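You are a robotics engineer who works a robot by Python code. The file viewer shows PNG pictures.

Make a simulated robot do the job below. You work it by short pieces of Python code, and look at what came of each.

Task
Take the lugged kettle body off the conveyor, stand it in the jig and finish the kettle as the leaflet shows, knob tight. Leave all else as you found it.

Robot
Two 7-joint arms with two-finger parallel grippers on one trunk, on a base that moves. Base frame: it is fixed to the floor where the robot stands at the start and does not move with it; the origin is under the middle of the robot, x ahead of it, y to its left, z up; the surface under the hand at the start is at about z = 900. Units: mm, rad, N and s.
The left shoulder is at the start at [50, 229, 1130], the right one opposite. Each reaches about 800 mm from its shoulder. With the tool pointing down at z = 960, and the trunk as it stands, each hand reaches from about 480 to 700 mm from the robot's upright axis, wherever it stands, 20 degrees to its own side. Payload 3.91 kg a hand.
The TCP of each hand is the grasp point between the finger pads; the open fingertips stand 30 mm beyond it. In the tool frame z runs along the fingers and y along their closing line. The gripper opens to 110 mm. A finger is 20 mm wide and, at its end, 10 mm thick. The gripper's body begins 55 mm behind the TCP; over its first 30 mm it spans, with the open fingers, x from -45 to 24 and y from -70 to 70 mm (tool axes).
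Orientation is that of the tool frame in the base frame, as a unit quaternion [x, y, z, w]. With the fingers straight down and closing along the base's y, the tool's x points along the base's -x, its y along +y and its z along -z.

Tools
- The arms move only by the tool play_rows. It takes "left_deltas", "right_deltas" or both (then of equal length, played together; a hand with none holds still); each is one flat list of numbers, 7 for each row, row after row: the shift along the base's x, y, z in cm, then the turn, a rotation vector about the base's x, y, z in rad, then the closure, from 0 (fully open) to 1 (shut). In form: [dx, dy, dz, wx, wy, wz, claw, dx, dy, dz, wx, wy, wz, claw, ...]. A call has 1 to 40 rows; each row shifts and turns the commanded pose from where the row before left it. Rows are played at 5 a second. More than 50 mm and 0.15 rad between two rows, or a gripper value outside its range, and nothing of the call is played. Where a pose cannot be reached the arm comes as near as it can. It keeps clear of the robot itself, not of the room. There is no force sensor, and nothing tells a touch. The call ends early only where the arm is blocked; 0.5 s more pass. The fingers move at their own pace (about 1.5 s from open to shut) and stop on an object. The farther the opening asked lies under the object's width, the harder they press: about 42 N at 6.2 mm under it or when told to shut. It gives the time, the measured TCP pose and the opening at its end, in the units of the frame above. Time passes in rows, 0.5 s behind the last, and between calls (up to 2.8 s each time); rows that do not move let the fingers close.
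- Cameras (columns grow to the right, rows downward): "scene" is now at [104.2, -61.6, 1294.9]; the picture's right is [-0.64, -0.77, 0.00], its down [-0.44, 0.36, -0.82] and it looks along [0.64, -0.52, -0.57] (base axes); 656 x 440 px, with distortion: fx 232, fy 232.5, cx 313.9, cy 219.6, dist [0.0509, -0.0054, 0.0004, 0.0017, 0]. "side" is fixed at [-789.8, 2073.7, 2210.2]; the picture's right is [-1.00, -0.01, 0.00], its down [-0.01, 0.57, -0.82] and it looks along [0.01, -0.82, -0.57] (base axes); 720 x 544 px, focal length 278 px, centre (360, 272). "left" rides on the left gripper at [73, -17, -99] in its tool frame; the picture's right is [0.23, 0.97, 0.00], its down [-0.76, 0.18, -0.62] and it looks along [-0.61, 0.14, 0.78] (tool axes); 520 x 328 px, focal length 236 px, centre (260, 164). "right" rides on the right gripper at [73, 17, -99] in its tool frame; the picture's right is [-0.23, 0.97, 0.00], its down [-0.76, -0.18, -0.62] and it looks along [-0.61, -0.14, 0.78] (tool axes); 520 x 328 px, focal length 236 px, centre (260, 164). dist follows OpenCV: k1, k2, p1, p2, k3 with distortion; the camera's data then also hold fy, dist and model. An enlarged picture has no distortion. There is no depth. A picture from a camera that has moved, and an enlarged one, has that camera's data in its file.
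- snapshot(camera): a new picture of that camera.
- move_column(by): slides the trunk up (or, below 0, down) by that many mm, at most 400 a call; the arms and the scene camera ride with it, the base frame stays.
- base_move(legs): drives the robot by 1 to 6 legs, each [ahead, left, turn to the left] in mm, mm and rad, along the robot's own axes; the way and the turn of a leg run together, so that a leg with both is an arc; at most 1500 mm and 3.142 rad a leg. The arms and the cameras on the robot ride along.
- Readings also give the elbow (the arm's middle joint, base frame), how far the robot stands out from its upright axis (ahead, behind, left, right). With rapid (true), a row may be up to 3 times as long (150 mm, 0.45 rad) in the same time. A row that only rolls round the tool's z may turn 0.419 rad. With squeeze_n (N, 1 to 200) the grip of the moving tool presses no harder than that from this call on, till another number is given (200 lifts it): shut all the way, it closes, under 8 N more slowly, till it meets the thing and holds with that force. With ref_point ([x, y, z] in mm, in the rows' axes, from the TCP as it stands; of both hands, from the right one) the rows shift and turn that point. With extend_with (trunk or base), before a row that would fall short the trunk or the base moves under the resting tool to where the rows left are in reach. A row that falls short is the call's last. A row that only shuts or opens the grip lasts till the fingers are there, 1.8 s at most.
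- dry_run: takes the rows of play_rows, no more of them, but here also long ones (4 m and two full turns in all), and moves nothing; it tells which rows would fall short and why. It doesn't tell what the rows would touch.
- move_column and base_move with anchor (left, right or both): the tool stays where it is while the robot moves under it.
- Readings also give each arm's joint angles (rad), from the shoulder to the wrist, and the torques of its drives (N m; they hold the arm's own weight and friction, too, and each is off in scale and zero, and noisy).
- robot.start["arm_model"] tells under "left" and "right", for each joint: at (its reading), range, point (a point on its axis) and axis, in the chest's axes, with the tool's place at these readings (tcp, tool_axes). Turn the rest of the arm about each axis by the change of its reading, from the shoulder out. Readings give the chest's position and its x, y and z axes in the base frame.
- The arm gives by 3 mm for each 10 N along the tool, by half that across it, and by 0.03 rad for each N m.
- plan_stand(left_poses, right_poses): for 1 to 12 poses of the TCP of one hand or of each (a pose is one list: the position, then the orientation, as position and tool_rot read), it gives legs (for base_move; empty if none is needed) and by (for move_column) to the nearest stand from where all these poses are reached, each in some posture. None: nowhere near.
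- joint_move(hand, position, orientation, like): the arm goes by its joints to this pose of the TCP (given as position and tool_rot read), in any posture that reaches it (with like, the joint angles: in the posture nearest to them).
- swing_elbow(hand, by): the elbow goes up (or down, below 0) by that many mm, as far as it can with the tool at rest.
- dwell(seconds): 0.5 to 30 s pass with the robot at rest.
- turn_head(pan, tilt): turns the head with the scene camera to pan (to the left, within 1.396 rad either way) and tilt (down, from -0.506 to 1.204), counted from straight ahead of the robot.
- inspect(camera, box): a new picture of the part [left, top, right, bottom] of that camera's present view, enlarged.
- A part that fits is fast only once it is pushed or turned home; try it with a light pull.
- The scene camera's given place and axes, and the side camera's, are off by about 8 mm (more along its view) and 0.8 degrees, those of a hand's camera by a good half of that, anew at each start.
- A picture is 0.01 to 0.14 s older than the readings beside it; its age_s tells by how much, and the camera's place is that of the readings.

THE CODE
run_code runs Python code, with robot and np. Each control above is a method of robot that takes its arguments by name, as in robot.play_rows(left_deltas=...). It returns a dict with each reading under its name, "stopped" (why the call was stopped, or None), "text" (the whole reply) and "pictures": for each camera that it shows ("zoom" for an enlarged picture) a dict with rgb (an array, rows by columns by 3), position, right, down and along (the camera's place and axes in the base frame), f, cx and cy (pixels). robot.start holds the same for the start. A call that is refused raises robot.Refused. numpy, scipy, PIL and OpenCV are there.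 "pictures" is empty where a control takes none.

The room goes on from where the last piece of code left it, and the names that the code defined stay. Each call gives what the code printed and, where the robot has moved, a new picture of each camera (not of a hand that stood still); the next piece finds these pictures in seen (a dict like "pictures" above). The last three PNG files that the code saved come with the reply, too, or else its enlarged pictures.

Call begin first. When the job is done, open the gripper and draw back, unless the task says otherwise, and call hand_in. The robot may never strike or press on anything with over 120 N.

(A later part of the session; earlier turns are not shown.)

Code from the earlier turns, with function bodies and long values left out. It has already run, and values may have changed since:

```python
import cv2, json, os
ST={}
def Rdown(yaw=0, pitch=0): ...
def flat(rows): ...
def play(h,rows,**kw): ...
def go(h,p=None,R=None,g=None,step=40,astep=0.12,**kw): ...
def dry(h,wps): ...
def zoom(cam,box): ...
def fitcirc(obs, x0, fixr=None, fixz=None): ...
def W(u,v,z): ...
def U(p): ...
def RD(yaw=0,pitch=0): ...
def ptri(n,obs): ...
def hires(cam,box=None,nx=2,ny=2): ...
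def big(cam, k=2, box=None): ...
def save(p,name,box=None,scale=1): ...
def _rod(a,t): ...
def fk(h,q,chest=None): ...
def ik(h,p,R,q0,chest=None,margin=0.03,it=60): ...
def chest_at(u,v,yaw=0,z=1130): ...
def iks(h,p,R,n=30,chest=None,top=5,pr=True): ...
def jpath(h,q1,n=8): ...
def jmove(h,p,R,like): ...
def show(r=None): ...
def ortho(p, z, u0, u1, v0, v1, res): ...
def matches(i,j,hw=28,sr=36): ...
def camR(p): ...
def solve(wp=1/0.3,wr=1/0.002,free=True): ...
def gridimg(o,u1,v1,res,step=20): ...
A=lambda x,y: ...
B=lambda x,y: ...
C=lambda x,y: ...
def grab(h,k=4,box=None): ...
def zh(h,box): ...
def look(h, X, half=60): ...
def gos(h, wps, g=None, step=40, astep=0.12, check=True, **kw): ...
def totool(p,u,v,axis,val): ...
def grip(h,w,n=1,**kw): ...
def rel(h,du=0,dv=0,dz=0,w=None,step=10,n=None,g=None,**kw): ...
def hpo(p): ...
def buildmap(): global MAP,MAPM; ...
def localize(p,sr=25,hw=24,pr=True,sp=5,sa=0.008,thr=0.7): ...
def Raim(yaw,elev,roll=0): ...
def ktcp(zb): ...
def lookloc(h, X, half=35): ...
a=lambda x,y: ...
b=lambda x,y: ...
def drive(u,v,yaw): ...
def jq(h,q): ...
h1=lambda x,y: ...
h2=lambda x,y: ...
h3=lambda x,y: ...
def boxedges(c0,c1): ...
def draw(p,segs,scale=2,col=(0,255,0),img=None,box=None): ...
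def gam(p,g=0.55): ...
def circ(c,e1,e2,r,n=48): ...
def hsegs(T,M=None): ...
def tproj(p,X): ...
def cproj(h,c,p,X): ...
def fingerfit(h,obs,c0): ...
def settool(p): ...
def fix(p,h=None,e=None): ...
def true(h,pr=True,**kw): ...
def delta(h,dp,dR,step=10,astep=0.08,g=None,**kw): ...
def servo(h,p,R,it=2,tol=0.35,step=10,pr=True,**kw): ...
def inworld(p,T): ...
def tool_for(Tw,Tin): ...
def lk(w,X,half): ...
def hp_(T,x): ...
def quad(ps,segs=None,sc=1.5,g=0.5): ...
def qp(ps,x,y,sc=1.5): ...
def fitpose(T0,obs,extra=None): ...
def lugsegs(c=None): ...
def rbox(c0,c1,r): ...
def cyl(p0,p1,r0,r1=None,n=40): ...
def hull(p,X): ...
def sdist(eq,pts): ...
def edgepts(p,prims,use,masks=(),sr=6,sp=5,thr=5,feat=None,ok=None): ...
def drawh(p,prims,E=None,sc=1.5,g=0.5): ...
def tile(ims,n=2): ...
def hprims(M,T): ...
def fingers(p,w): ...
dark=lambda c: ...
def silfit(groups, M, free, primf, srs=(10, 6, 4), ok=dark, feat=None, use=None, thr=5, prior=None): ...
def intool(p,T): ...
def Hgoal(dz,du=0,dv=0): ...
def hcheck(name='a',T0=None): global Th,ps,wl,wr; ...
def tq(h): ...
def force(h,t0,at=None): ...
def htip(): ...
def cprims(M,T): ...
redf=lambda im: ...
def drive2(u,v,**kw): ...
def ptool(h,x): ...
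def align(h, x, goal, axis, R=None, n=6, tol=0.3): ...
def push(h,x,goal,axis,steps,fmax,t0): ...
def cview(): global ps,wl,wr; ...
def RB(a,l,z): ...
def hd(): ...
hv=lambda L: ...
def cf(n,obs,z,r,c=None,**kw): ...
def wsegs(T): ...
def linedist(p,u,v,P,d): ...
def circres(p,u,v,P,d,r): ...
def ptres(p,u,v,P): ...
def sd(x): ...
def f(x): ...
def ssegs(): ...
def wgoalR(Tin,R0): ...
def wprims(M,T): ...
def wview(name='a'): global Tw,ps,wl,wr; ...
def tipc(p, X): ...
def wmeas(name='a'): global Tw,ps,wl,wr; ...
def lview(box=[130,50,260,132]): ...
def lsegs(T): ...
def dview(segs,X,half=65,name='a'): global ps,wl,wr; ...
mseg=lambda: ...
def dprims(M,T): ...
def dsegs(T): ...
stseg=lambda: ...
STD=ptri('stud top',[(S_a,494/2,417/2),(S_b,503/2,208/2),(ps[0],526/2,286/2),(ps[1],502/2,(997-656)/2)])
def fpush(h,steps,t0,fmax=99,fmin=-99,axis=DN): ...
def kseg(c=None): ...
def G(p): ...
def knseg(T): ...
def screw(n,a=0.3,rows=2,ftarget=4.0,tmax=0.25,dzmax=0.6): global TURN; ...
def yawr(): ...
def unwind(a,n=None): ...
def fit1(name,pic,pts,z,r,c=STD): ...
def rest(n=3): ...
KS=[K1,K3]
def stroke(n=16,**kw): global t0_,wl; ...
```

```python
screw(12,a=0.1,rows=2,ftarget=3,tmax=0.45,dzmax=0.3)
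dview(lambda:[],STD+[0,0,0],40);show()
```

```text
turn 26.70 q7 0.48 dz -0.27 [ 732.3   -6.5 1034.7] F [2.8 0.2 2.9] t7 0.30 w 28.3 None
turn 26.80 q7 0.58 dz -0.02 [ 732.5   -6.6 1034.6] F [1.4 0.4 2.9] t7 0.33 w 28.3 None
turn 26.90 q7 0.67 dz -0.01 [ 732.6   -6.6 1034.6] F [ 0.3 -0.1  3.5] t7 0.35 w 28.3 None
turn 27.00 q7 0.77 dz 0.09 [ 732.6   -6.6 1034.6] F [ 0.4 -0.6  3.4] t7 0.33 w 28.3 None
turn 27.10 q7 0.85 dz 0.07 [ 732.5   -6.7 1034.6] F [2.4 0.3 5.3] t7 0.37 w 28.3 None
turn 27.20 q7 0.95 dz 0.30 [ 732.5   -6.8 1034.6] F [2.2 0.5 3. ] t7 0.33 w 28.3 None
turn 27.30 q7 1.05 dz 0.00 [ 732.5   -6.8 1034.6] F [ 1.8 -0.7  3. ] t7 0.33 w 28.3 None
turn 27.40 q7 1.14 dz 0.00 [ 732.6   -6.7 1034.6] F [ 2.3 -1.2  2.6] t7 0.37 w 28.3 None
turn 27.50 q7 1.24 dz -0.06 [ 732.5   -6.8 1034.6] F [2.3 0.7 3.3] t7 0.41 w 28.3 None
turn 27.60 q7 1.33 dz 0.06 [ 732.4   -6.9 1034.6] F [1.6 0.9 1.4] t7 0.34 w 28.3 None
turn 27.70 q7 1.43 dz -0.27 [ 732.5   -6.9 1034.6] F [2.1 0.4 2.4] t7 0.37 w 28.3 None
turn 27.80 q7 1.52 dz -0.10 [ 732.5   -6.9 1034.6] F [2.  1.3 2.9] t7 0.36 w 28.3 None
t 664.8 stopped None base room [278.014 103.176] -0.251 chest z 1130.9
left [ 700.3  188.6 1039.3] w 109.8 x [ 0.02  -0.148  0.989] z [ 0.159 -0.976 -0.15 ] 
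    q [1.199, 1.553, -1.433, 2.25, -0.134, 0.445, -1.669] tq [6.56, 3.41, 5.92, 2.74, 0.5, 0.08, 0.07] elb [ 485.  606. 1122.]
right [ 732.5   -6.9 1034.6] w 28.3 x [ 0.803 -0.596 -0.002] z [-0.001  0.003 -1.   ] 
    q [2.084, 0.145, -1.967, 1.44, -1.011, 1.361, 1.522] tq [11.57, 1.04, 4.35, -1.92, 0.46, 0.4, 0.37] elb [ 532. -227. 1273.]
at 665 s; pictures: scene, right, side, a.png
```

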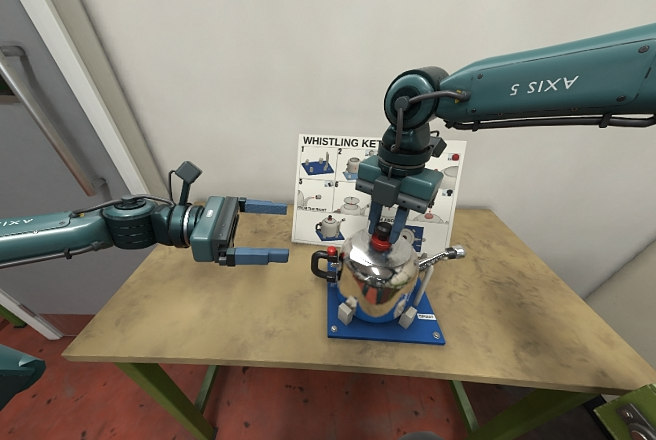

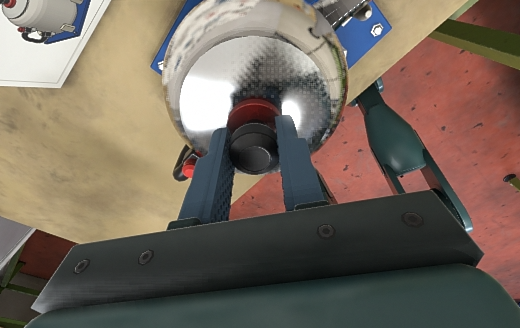

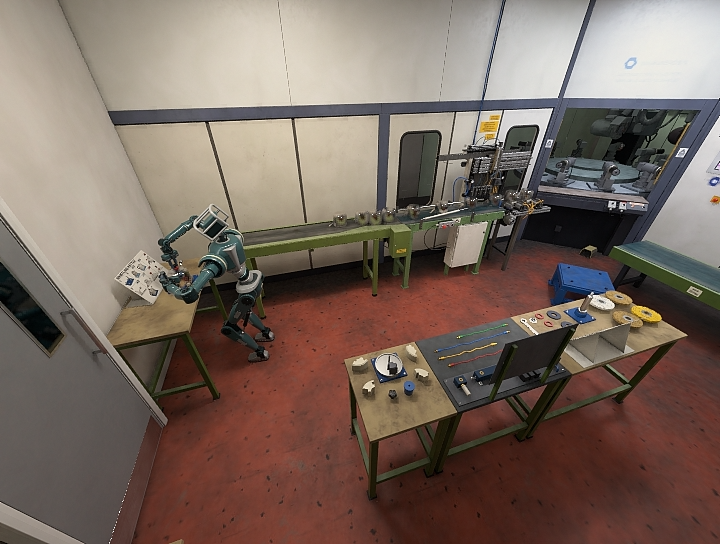

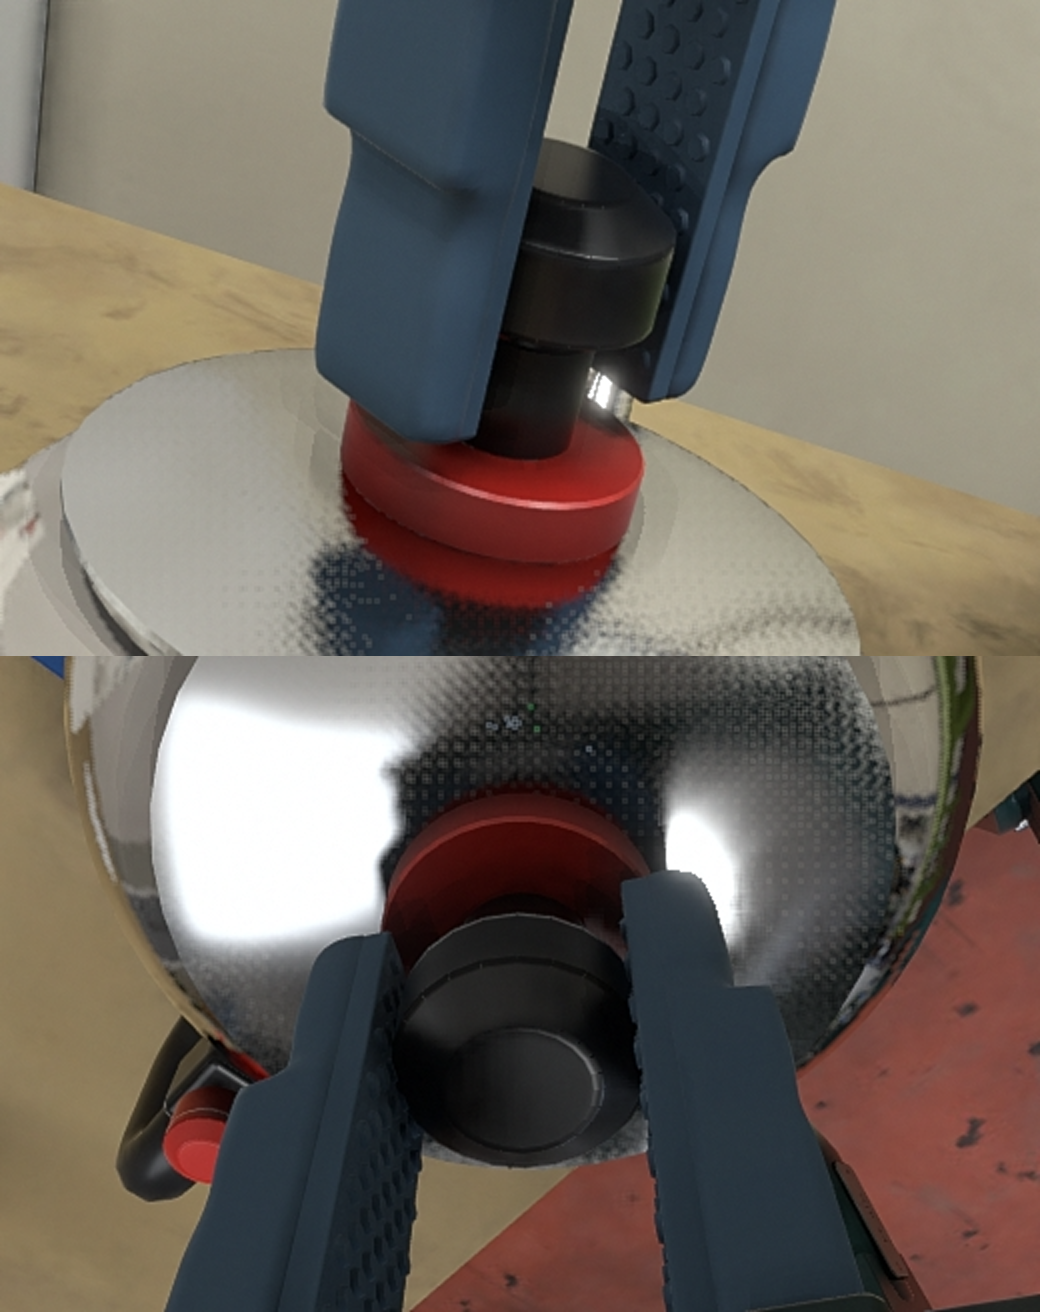

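```python
ZS=[];ZL=[]
def snapk():
    z=robot.inspect(camera='right',box=[212,118,299,173])['pictures']['zoom'];ZS.append(z)
    ZL.append(look('left',STD+[0,0,4],22))
snapk()
for i in range(5):
    screw(1,a=0.06,rows=2,ftarget=3,tmax=0.6,dzmax=0.3);snapk()
save(tile([gam(z,0.45)['rgb'] for z in ZS],2),'a',scale=1.3)
save(tile([gam(z,0.45)['rgb'] for z in ZL],2),'b',scale=1.3)
```

```text
turn 27.86 q7 1.58 dz -0.02 [ 732.4   -6.9 1034.6] F [2.1 0.8 3.3] t7 0.39 w 28.3 None
turn 27.92 q7 1.64 dz 0.05 [ 732.5   -6.8 1034.6] F [ 1.6 -1.6  3.2] t7 0.45 w 28.3 None
turn 27.98 q7 1.70 dz 0.03 [ 732.5   -6.8 1034.6] F [1.8 0.4 3.1] t7 0.37 w 28.3 None
turn 28.04 q7 1.75 dz 0.01 [ 732.3   -6.8 1034.6] F [ 1.7 -0.8  2.9] t7 0.39 w 28.3 None
turn 28.10 q7 1.81 dz -0.01 [ 732.4   -6.7 1034.6] F [1.6 1.1 2.4] t7 0.41 w 28.3 None
at 668 s; pictures: scene, right, side, a.png, b.png
```

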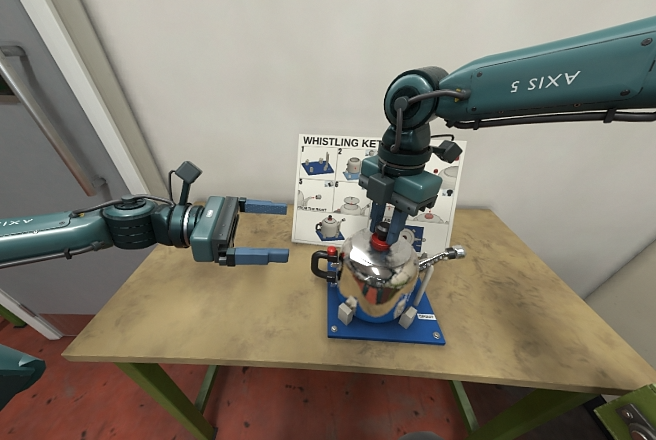

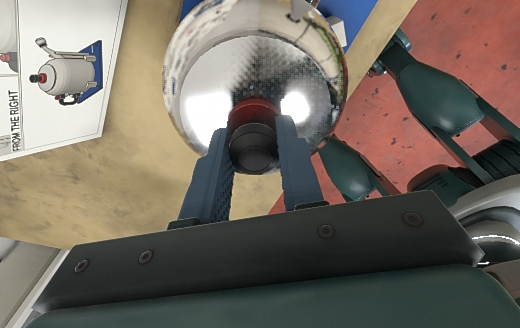

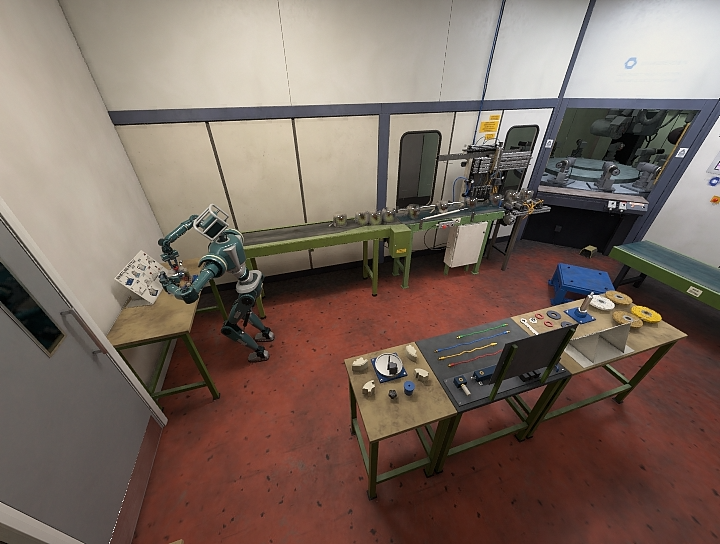

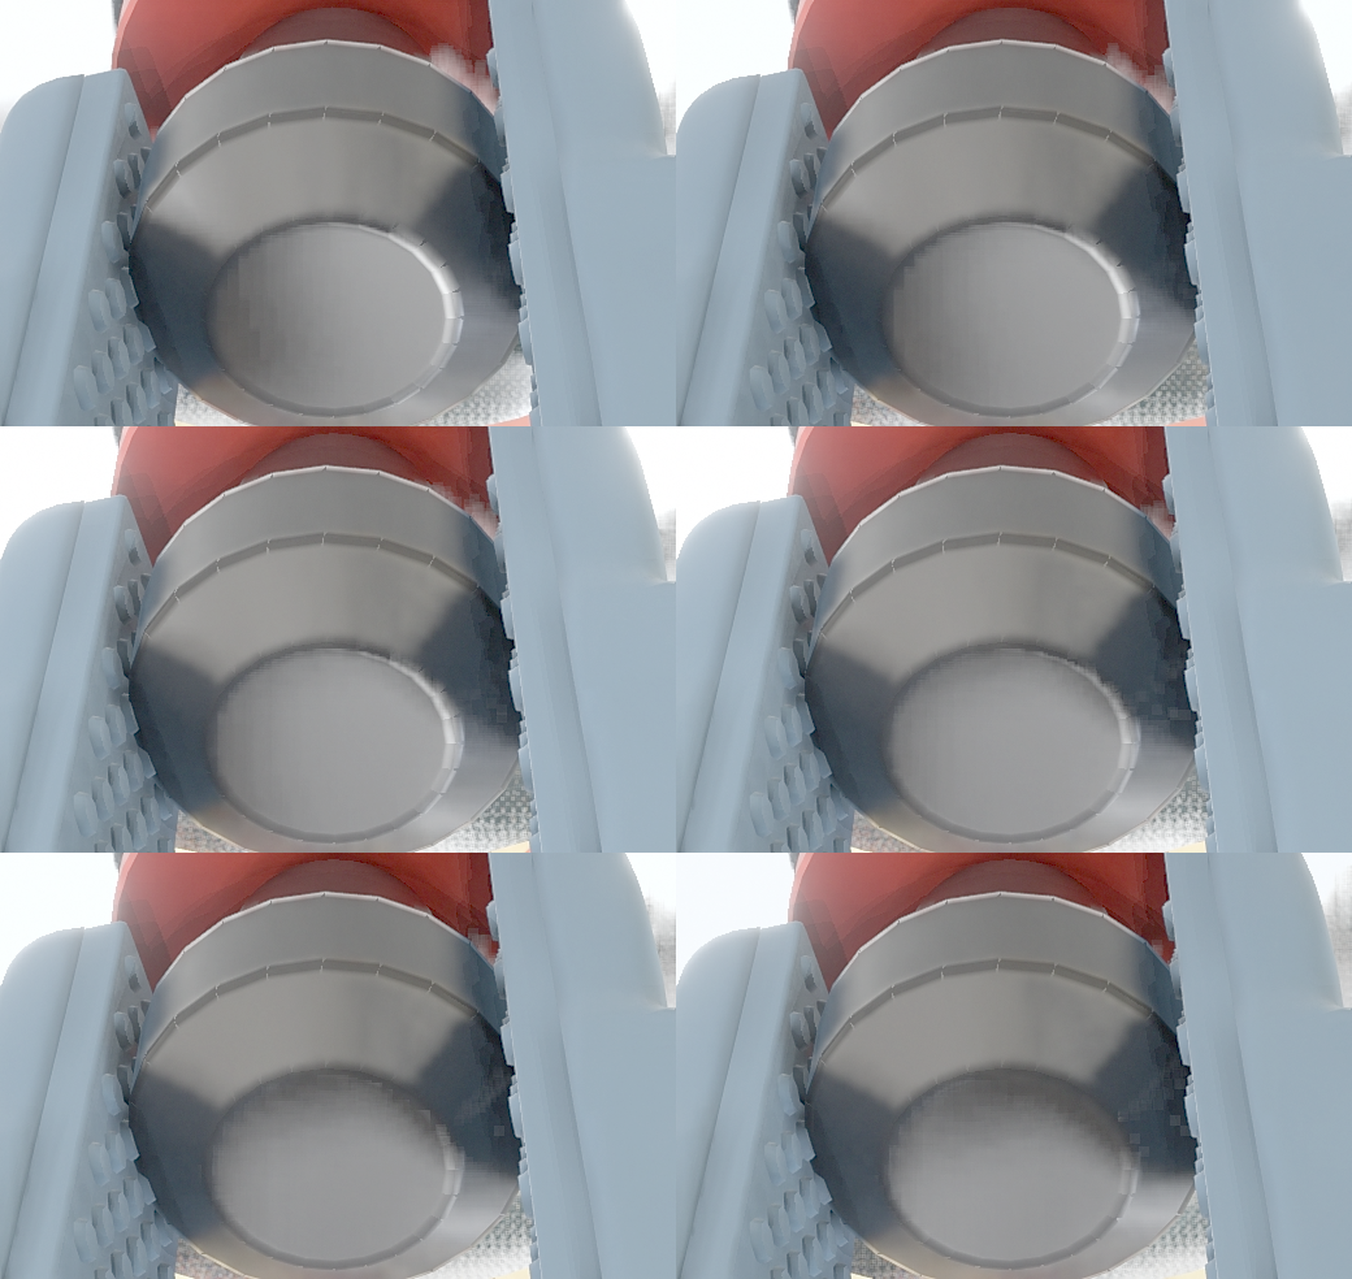

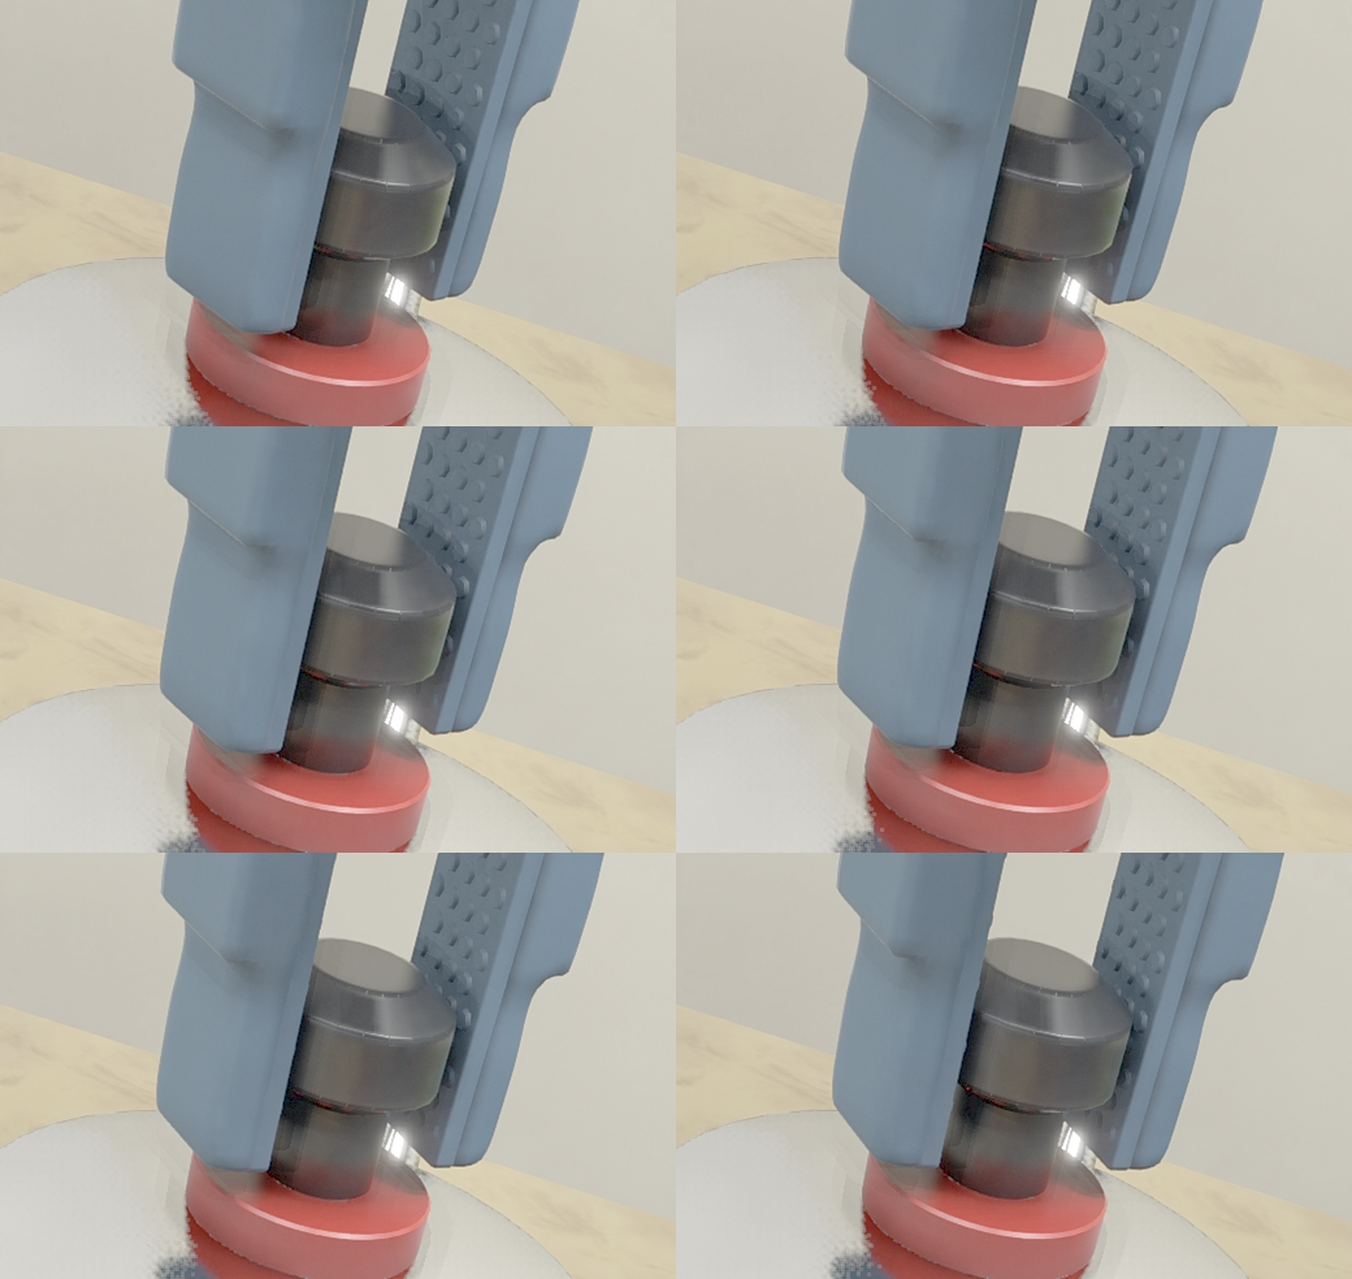

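```python
wl=true('left',pr=False)
def snapl():
    return [lk(wl,W(731,-7.5+48,985),12),lk(wl,W(731+45,-7.5-20,985),12),lk(wl,W(731,-7.5+18,996),12)]
LS=[snapl()]
for i in range(3):
    screw(1,a=0.04,rows=1,ftarget=3,tmax=0.6,dzmax=0.3);LS.append(snapl())
save(tile([gam(z,0.8)['rgb'] for L in LS for z in L],3),'a')
```

```text
turn 28.14 q7 1.84 dz -0.09 [ 732.4   -6.7 1034.5] F [2.  1.3 2.4] t7 0.39 w 28.3 None
turn 28.18 q7 1.88 dz -0.10 [ 732.4   -6.7 1034.6] F [2.1 1.  2.5] t7 0.41 w 28.3 None
turn 28.22 q7 1.92 dz -0.08 [ 732.4   -6.7 1034.6] F [2.1 0.9 2.7] t7 0.44 w 28.3 None
at 669 s; pictures: scene, right, side, a.png
```

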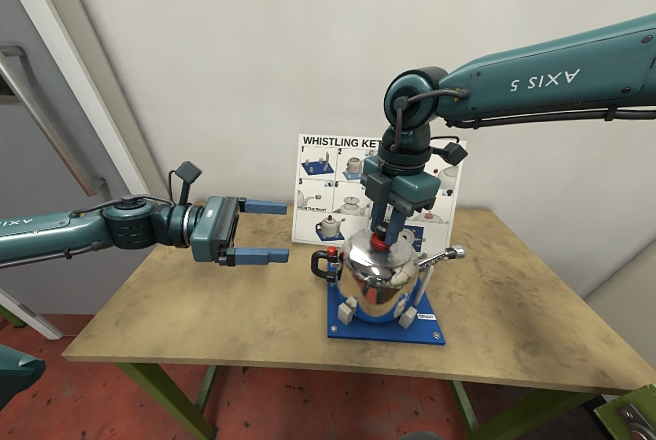

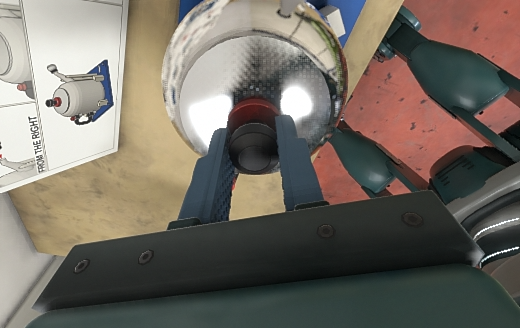

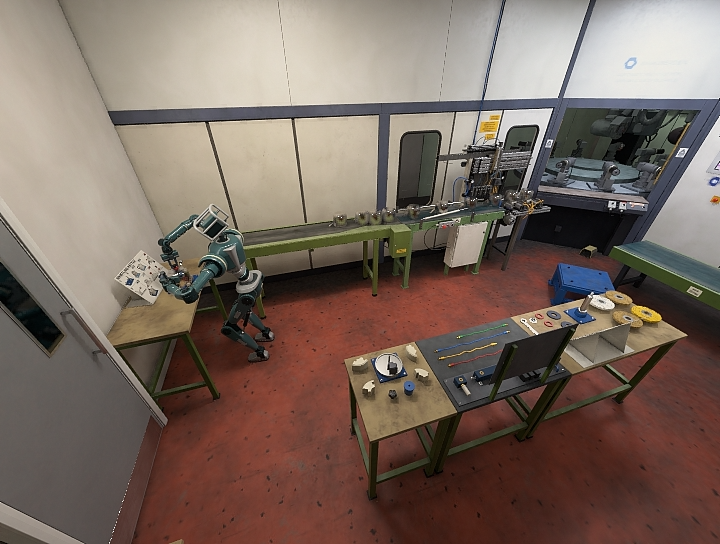

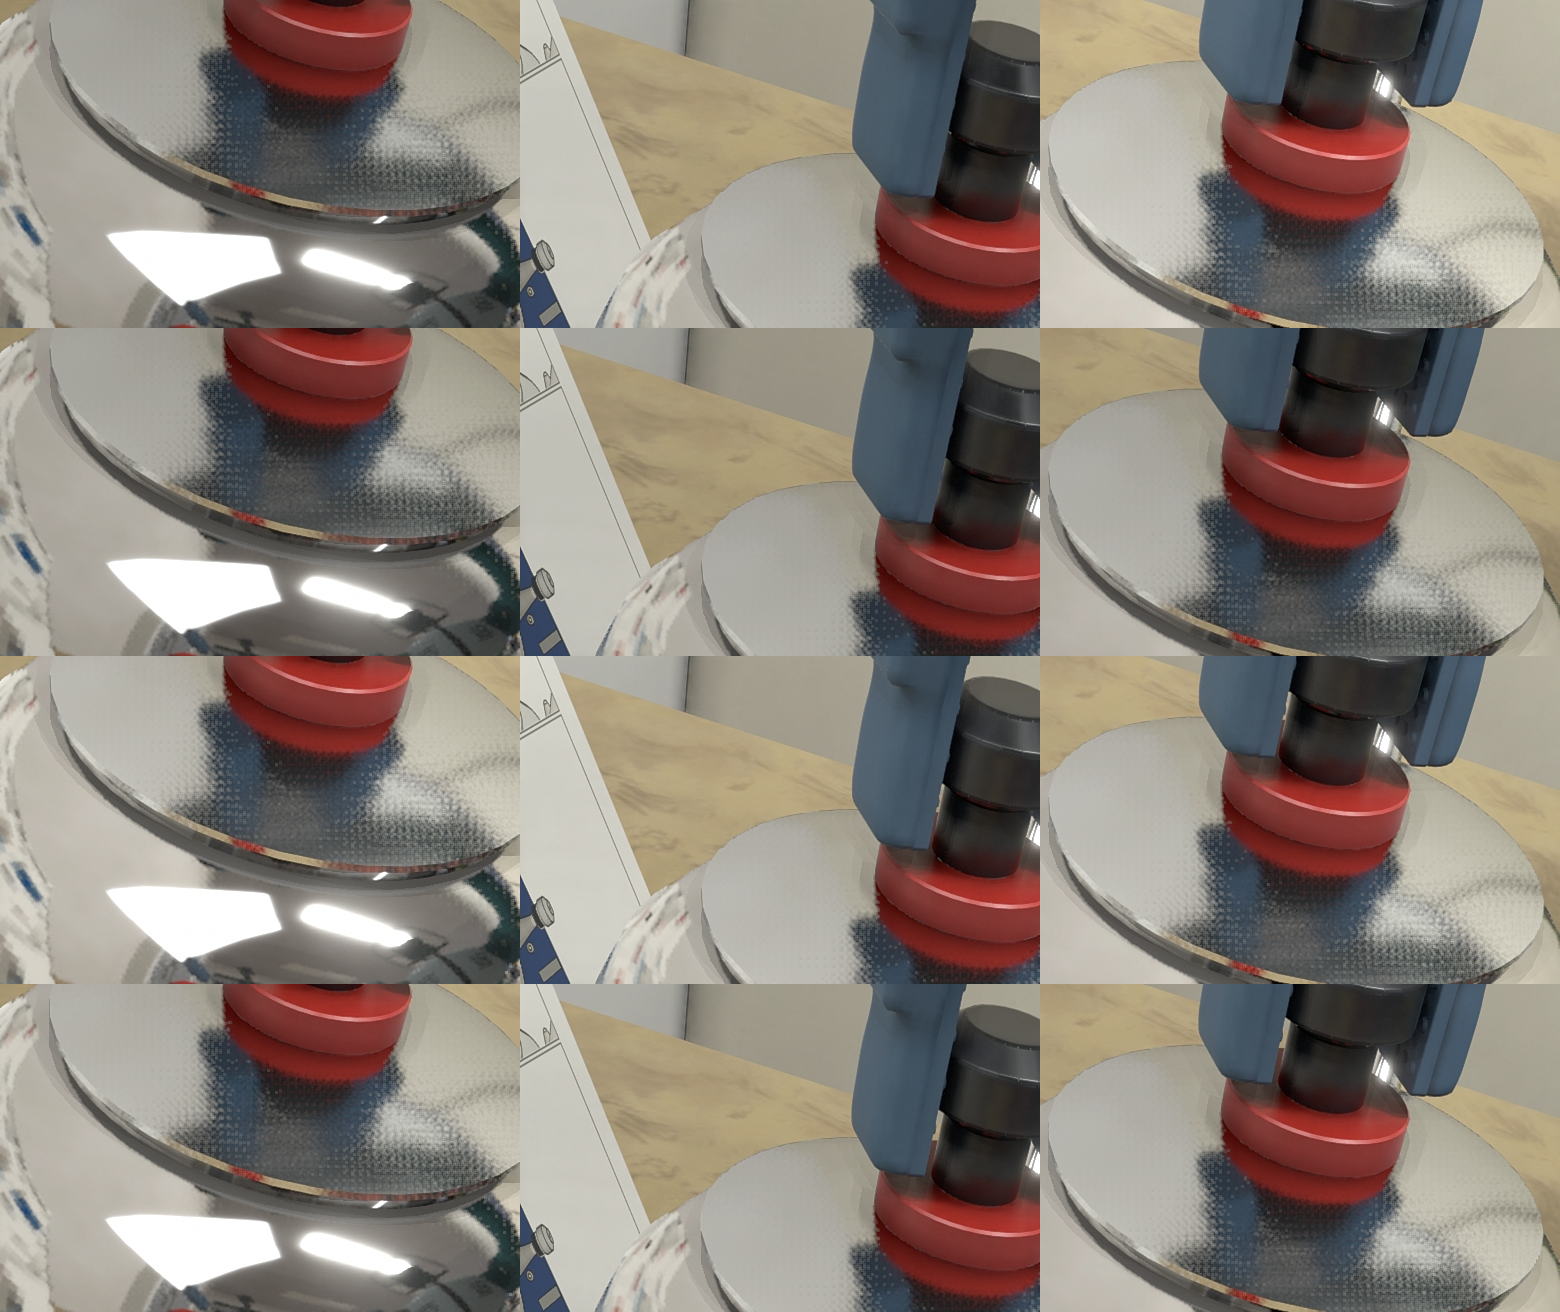

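```python
screw(8,a=0.1,rows=2,ftarget=3,tmax=0.62,dzmax=0.3);snapk()
save(tile([gam(z,0.45)['rgb'] for z in ZS[-2:]],2),'a',scale=1.3);show()
```

```text
turn 28.32 q7 2.00 dz -0.05 [ 732.4   -6.6 1034.5] F [ 2.1 -0.7  4.2] t7 0.43 w 28.3 None
turn 28.42 q7 2.10 dz 0.21 [ 732.4   -6.6 1034.5] F [ 1.5 -0.6  2.7] t7 0.44 w 28.3 None
turn 28.52 q7 2.19 dz -0.04 [ 732.6   -6.6 1034.5] F [ 2.1 -0.6  1.6] t7 0.43 w 28.3 None
turn 28.62 q7 2.28 dz -0.24 [ 732.6   -6.5 1034.5] F [ 1.4 -0.3  2.3] t7 0.43 w 28.3 None
turn 28.72 q7 2.38 dz -0.12 [ 732.6   -6.5 1034.5] F [1.4 1.3 2.4] t7 0.39 w 28.3 None
turn 28.82 q7 2.46 dz -0.11 [ 732.6   -6.5 1034.5] F [ 1.5 -0.1  2. ] t7 0.45 w 28.3 None
turn 28.92 q7 2.56 dz -0.17 [ 732.6   -6.5 1034.5] F [1.6 1.  2. ] t7 0.50 w 28.3 None
turn 29.02 q7 2.64 dz -0.16 [ 732.6   -6.5 1034.5] F [1.5 1.7 3.8] t7 0.47 w 28.3 None
t 674.5 stopped None base room [278.044 103.271] -0.251 chest z 1131.6
left [ 700.2  188.7 1039.4] w 109.8 x [ 0.021 -0.151  0.988] z [ 0.16  -0.975 -0.153] 
    q [1.197, 1.553, -1.435, 2.25, -0.133, 0.443, -1.674] tq [6.42, 3.47, 6.08, 2.69, 0.55, 0.09, 0.03] elb [ 484.  604. 1123.]
right [ 732.6   -6.5 1034.5] w 28.3 x [-0.273 -0.962 -0.001] z [ 0.007 -0.001 -1.   ] 
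    q [2.218, 0.073, -2.157, 1.445, -0.82, 1.234, 2.641] tq [10.45, 1.36, 3.01, -2.3, 0.57, 0.41, 0.48] elb [ 516. -203. 1309.]
at 674 s; pictures: scene, right, side, a.png
```

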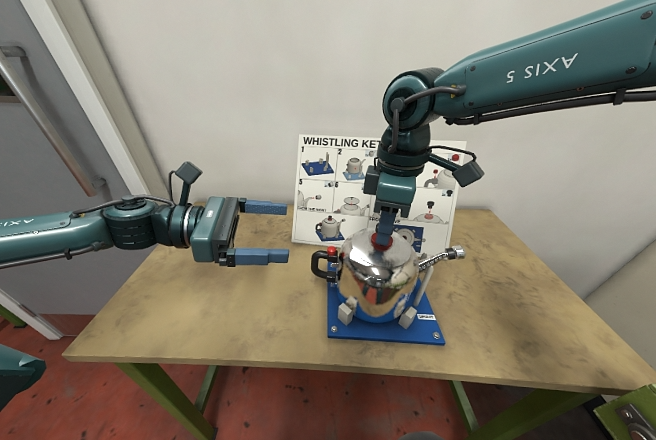

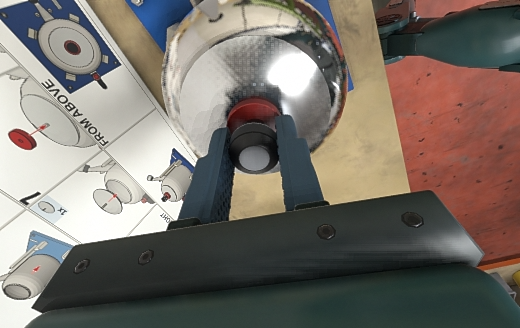

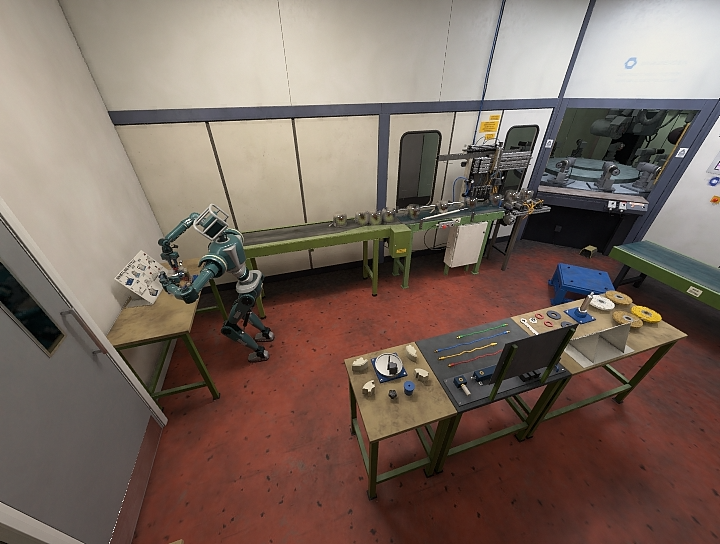

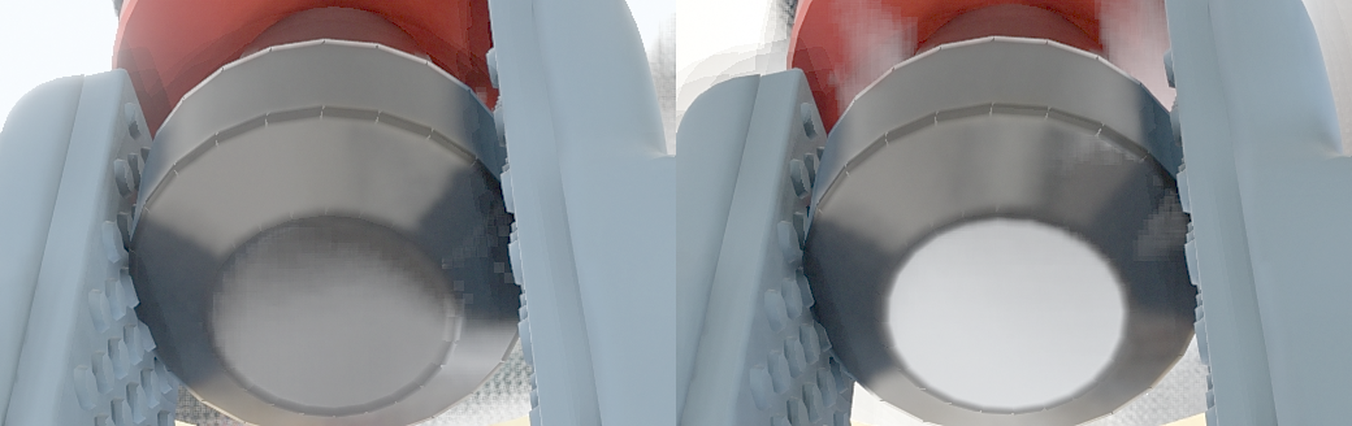

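```python
play('right',[[0,0,0,0,0,0.02,1]]);print(tq('right')[6])
grip('right',46)
a=(-yawr())%(2*np.pi);print(a);unwind(a-1.57)
wl=true('left',pr=False);KS.append(lk(wl,STD+[0,0,0],30))
unwind(1.57);rel('right',dz=0.7)
w=true('right');print(U(w['tcp']))
save(tile([cv2.resize(gam(k)['rgb'],None,fx=2,fy=2,interpolation=cv2.INTER_CUBIC) for k in KS[-2:]],1),'a');show()
```

```text
0.13
4.997588647216694
loc n 254 shift [ 0.19 -0.05  0.76] rot mrad [-1.2  0.2  0.6] res 0.073
[ 730.649   -8.149 1033.326]
t 680.4 stopped None base room [278.014 103.176] -0.251 chest z 1132.2
left [ 700.2  188.7 1039.3] w 109.8 x [ 0.02  -0.148  0.989] z [ 0.159 -0.976 -0.15 ] 
    q [1.196, 1.552, -1.436, 2.248, -0.129, 0.443, -1.681] tq [6.62, 3.48, 6.16, 2.77, 0.52, 0.1, 0.07] elb [ 484.  604. 1125.]
right [ 732.2   -7.1 1032.7] w 46.3 x [-1.    -0.006 -0.004] z [ 0.004  0.001 -1.   ] 
    q [1.812, 0.204, -1.604, 1.447, -1.34, 1.613, -2.152] tq [13.62, 0.09, 6.81, -1.65, 0.04, 0.04, 0.05] elb [ 551. -250. 1205.]
at 680 s; pictures: scene, right, side, a.png
```

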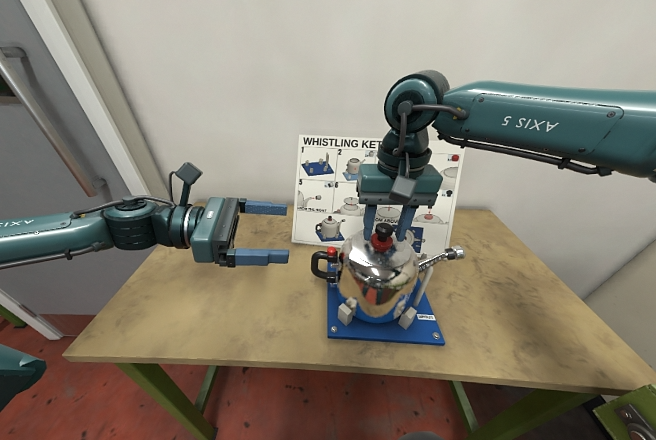

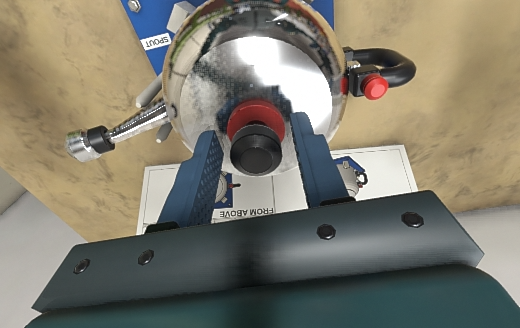

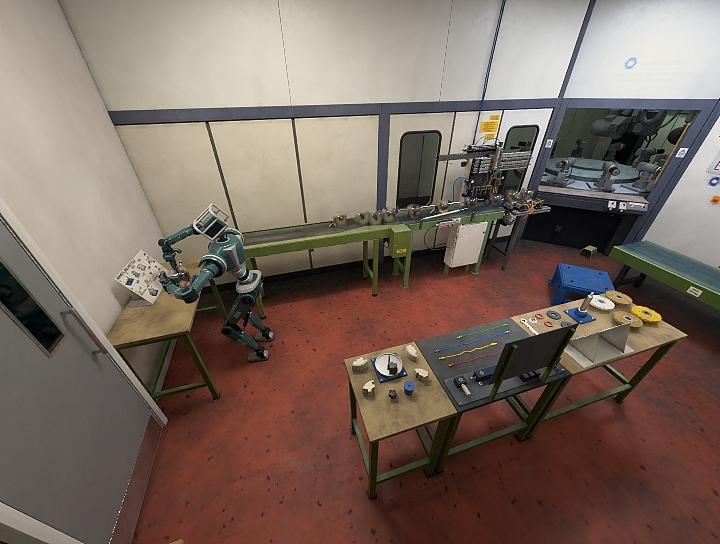

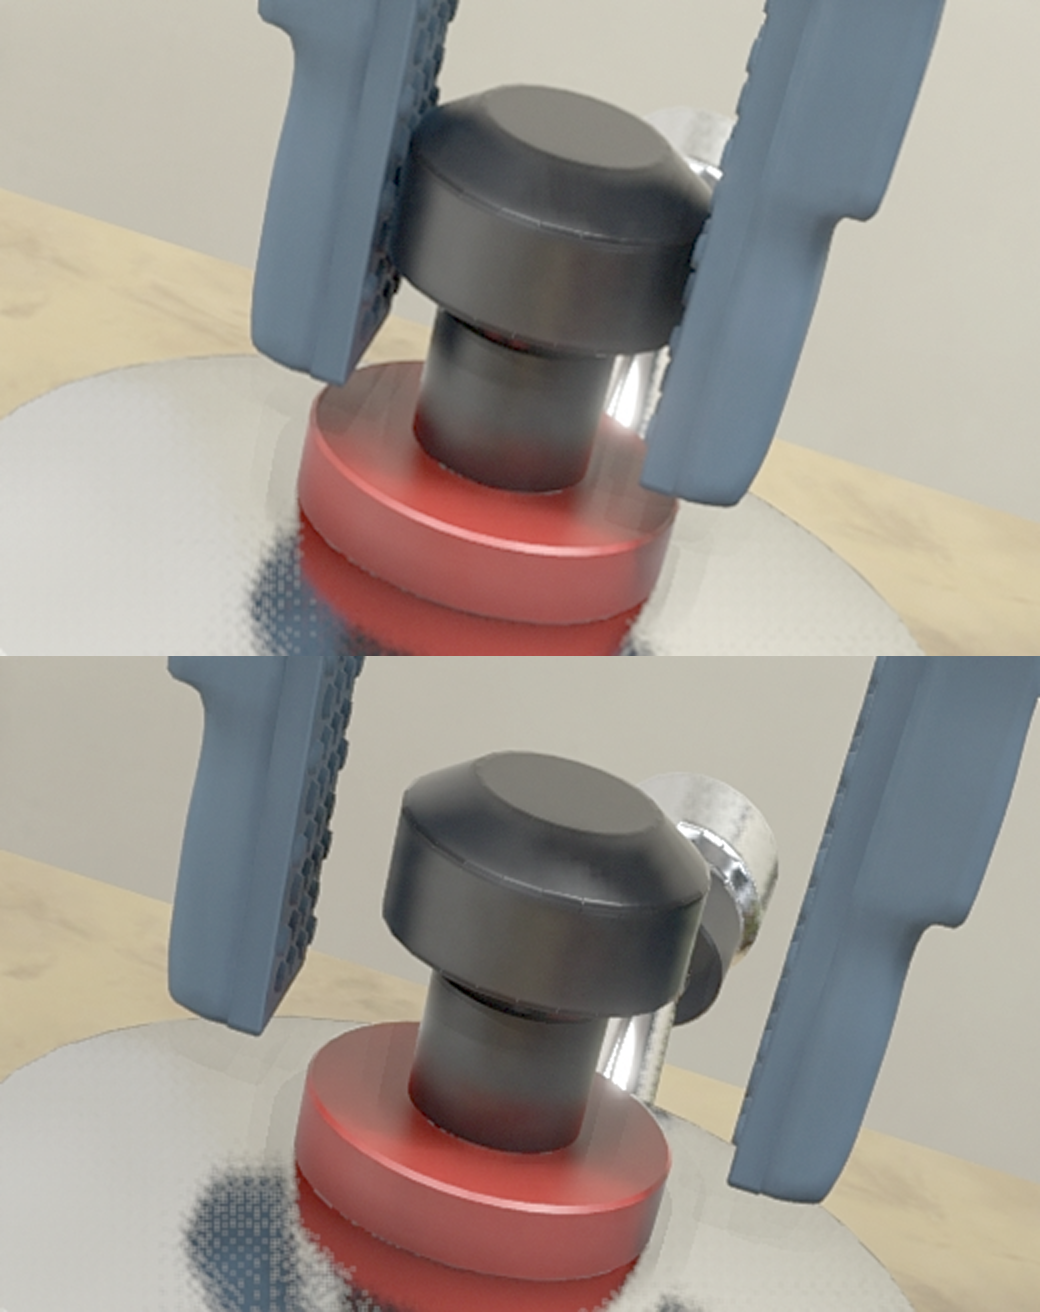

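```python
z=robot.inspect(camera='scene',box=[405,170,475,217])['pictures']['zoom']
z2=robot.inspect(camera='scene',box=[290,130,470,250])['pictures']['zoom']
save(z,'a',scale=1.5);save(z2,'b',scale=1.5)
import glob;print(sorted(glob.glob('*.png')))
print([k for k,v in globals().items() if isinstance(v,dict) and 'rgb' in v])
```

```text
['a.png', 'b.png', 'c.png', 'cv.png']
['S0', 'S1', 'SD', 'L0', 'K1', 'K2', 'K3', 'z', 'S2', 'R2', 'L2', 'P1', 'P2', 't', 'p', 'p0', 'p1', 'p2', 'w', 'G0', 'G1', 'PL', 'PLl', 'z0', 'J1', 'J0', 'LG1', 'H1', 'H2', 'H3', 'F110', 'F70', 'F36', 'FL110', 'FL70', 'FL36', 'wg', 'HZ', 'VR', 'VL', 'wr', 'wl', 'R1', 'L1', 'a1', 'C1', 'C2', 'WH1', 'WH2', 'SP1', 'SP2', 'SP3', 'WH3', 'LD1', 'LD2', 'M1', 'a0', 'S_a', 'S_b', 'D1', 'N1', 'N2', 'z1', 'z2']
at 680 s; pictures: a.png, b.png
```

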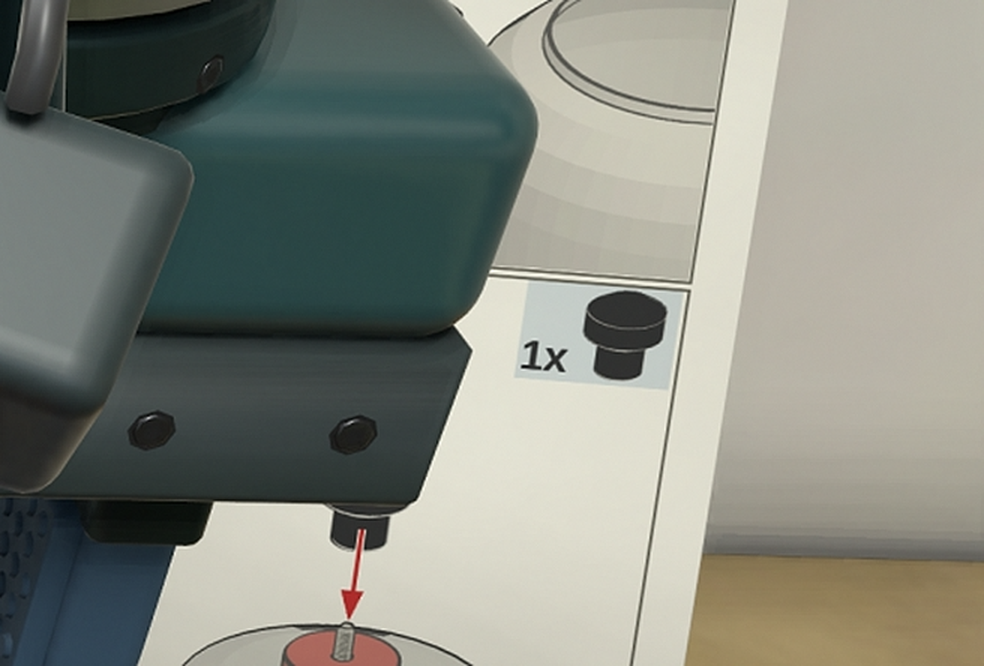

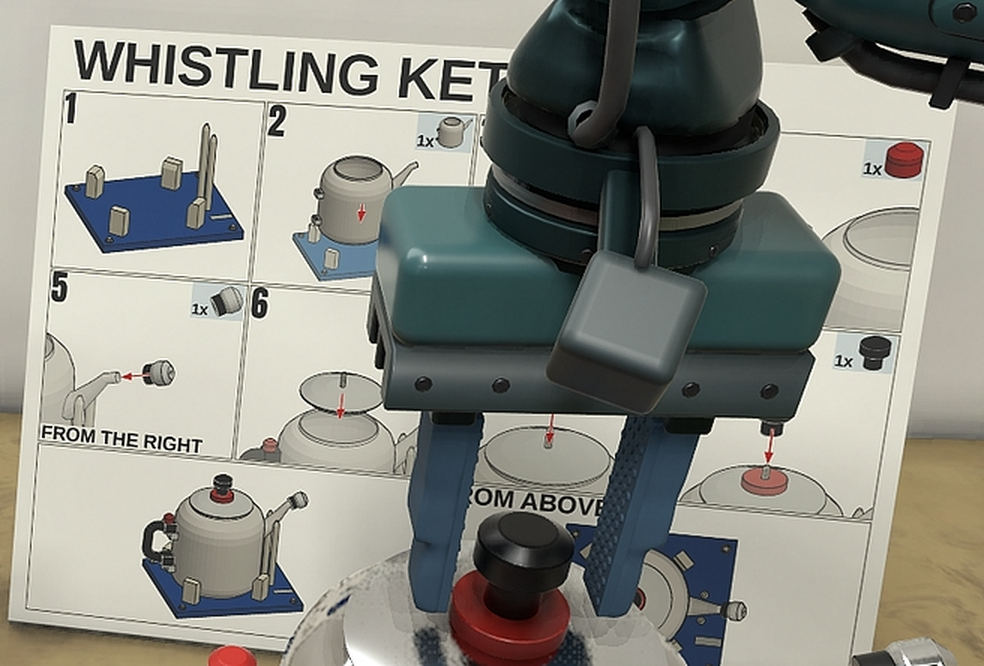

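```python
rel('right',dz=1.5,dv=0.5);t0_=rest(3)
grip('right',0,squeeze_n=10);grip('right',0,squeeze_n=200);print(ST['right_width'],force('right',t0_).round(1))
ZS=[];snapk()
for k in range(3):
    screw(5,a=0.1,rows=2,ftarget=3,tmax=0.65,dzmax=0.3);snapk()
    if abs(tq('right')[6]-t0_[6])>0.65: break
save(tile([gam(z,0.45)['rgb'] for z in ZS],2),'a',scale=1.3);show()
```

```text
28.5 [-0.1 -1.1 -0.1]
turn 29.12 q7 -2.07 dz -0.30 [ 730.1   -7.  1034.5] F [ 2.4  0.2 -2. ] t7 0.41 w 28.5 None
turn 29.22 q7 -1.97 dz -0.30 [ 729.8   -6.9 1034.5] F [ 2.1  0.1 -0.1] t7 0.43 w 28.6 None
turn 29.32 q7 -1.87 dz -0.30 [ 729.7   -6.7 1034.6] F [-0.2 -0.2  0.4] t7 0.38 w 28.6 None
turn 29.42 q7 -1.77 dz -0.30 [ 730.2   -6.7 1034.7] F [-0.7  0.2  0.1] t7 0.43 w 28.6 None
turn 29.52 q7 -1.67 dz -0.30 [ 731.5   -6.7 1034.1] F [1.1 0.5 2.3] t7 0.40 w 28.5 None
turn 29.62 q7 -1.57 dz -0.12 [ 731.4   -6.5 1034.1] F [0.1 0.3 3. ] t7 0.39 w 28.5 None
turn 29.72 q7 -1.48 dz -0.01 [ 731.1   -6.1 1034. ] F [0.1 0.5 1.1] t7 0.41 w 28.5 None
turn 29.82 q7 -1.37 dz -0.30 [ 730.3   -6.8 1033.1] F [ 1.5  2.  -0.1] t7 0.40 w 28.5 None
turn 29.92 q7 -1.29 dz -0.30 [ 732.1   -6.3 1033.7] F [ 2.5  1.7 -0.2] t7 0.53 w 28.5 None
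turn 30.02 q7 -1.19 dz -0.30 [ 732.2   -6.  1033.7] F [4.2 1.7 2.2] t7 0.51 w 28.5 None
turn 30.12 q7 -1.08 dz -0.13 [ 732.3   -5.9 1033.7] F [4.1 3.  1.8] t7 0.43 w 28.5 None
turn 30.22 q7 -0.99 dz -0.20 [ 731.8   -7.1 1034.1] F [4.8 1.9 2.2] t7 0.53 w 28.5 None
turn 30.32 q7 -0.88 dz -0.13 [ 732.1   -7.  1034.1] F [4.9 1.8 2.2] t7 0.43 w 28.5 None
turn 30.42 q7 -0.80 dz -0.14 [ 732.3   -6.8 1034.1] F [4.9 1.5 4. ] t7 0.55 w 28.5 None
turn 30.52 q7 -0.70 dz 0.17 [ 732.1   -5.5 1033.1] F [6.6 1.6 4.2] t7 0.58 w 28.5 None
t 694.8 stopped None base room [278.044 103.271] -0.251 chest z 1134.9
left [ 700.7  188.8 1039. ] w 109.8 x [ 0.021 -0.15   0.989] z [ 0.158 -0.976 -0.151] 
    q [1.19, 1.55, -1.438, 2.246, -0.122, 0.443, -1.693] tq [6.64, 3.68, 5.99, 2.83, 0.49, 0.11, 0.05] elb [ 487.  604. 1128.]
right [ 732.1   -5.5 1033.1] w 28.5 x [-0.103  0.995 -0.003] z [ 0.007 -0.002 -1.   ] 
    q [1.883, 0.19, -1.702, 1.442, -1.264, 1.543, -0.696] tq [11.27, 1.4, 4.47, -0.29, 1.06, 0.9, 0.59] elb [ 545. -242. 1228.]
at 695 s; pictures: scene, right, side, a.png
```

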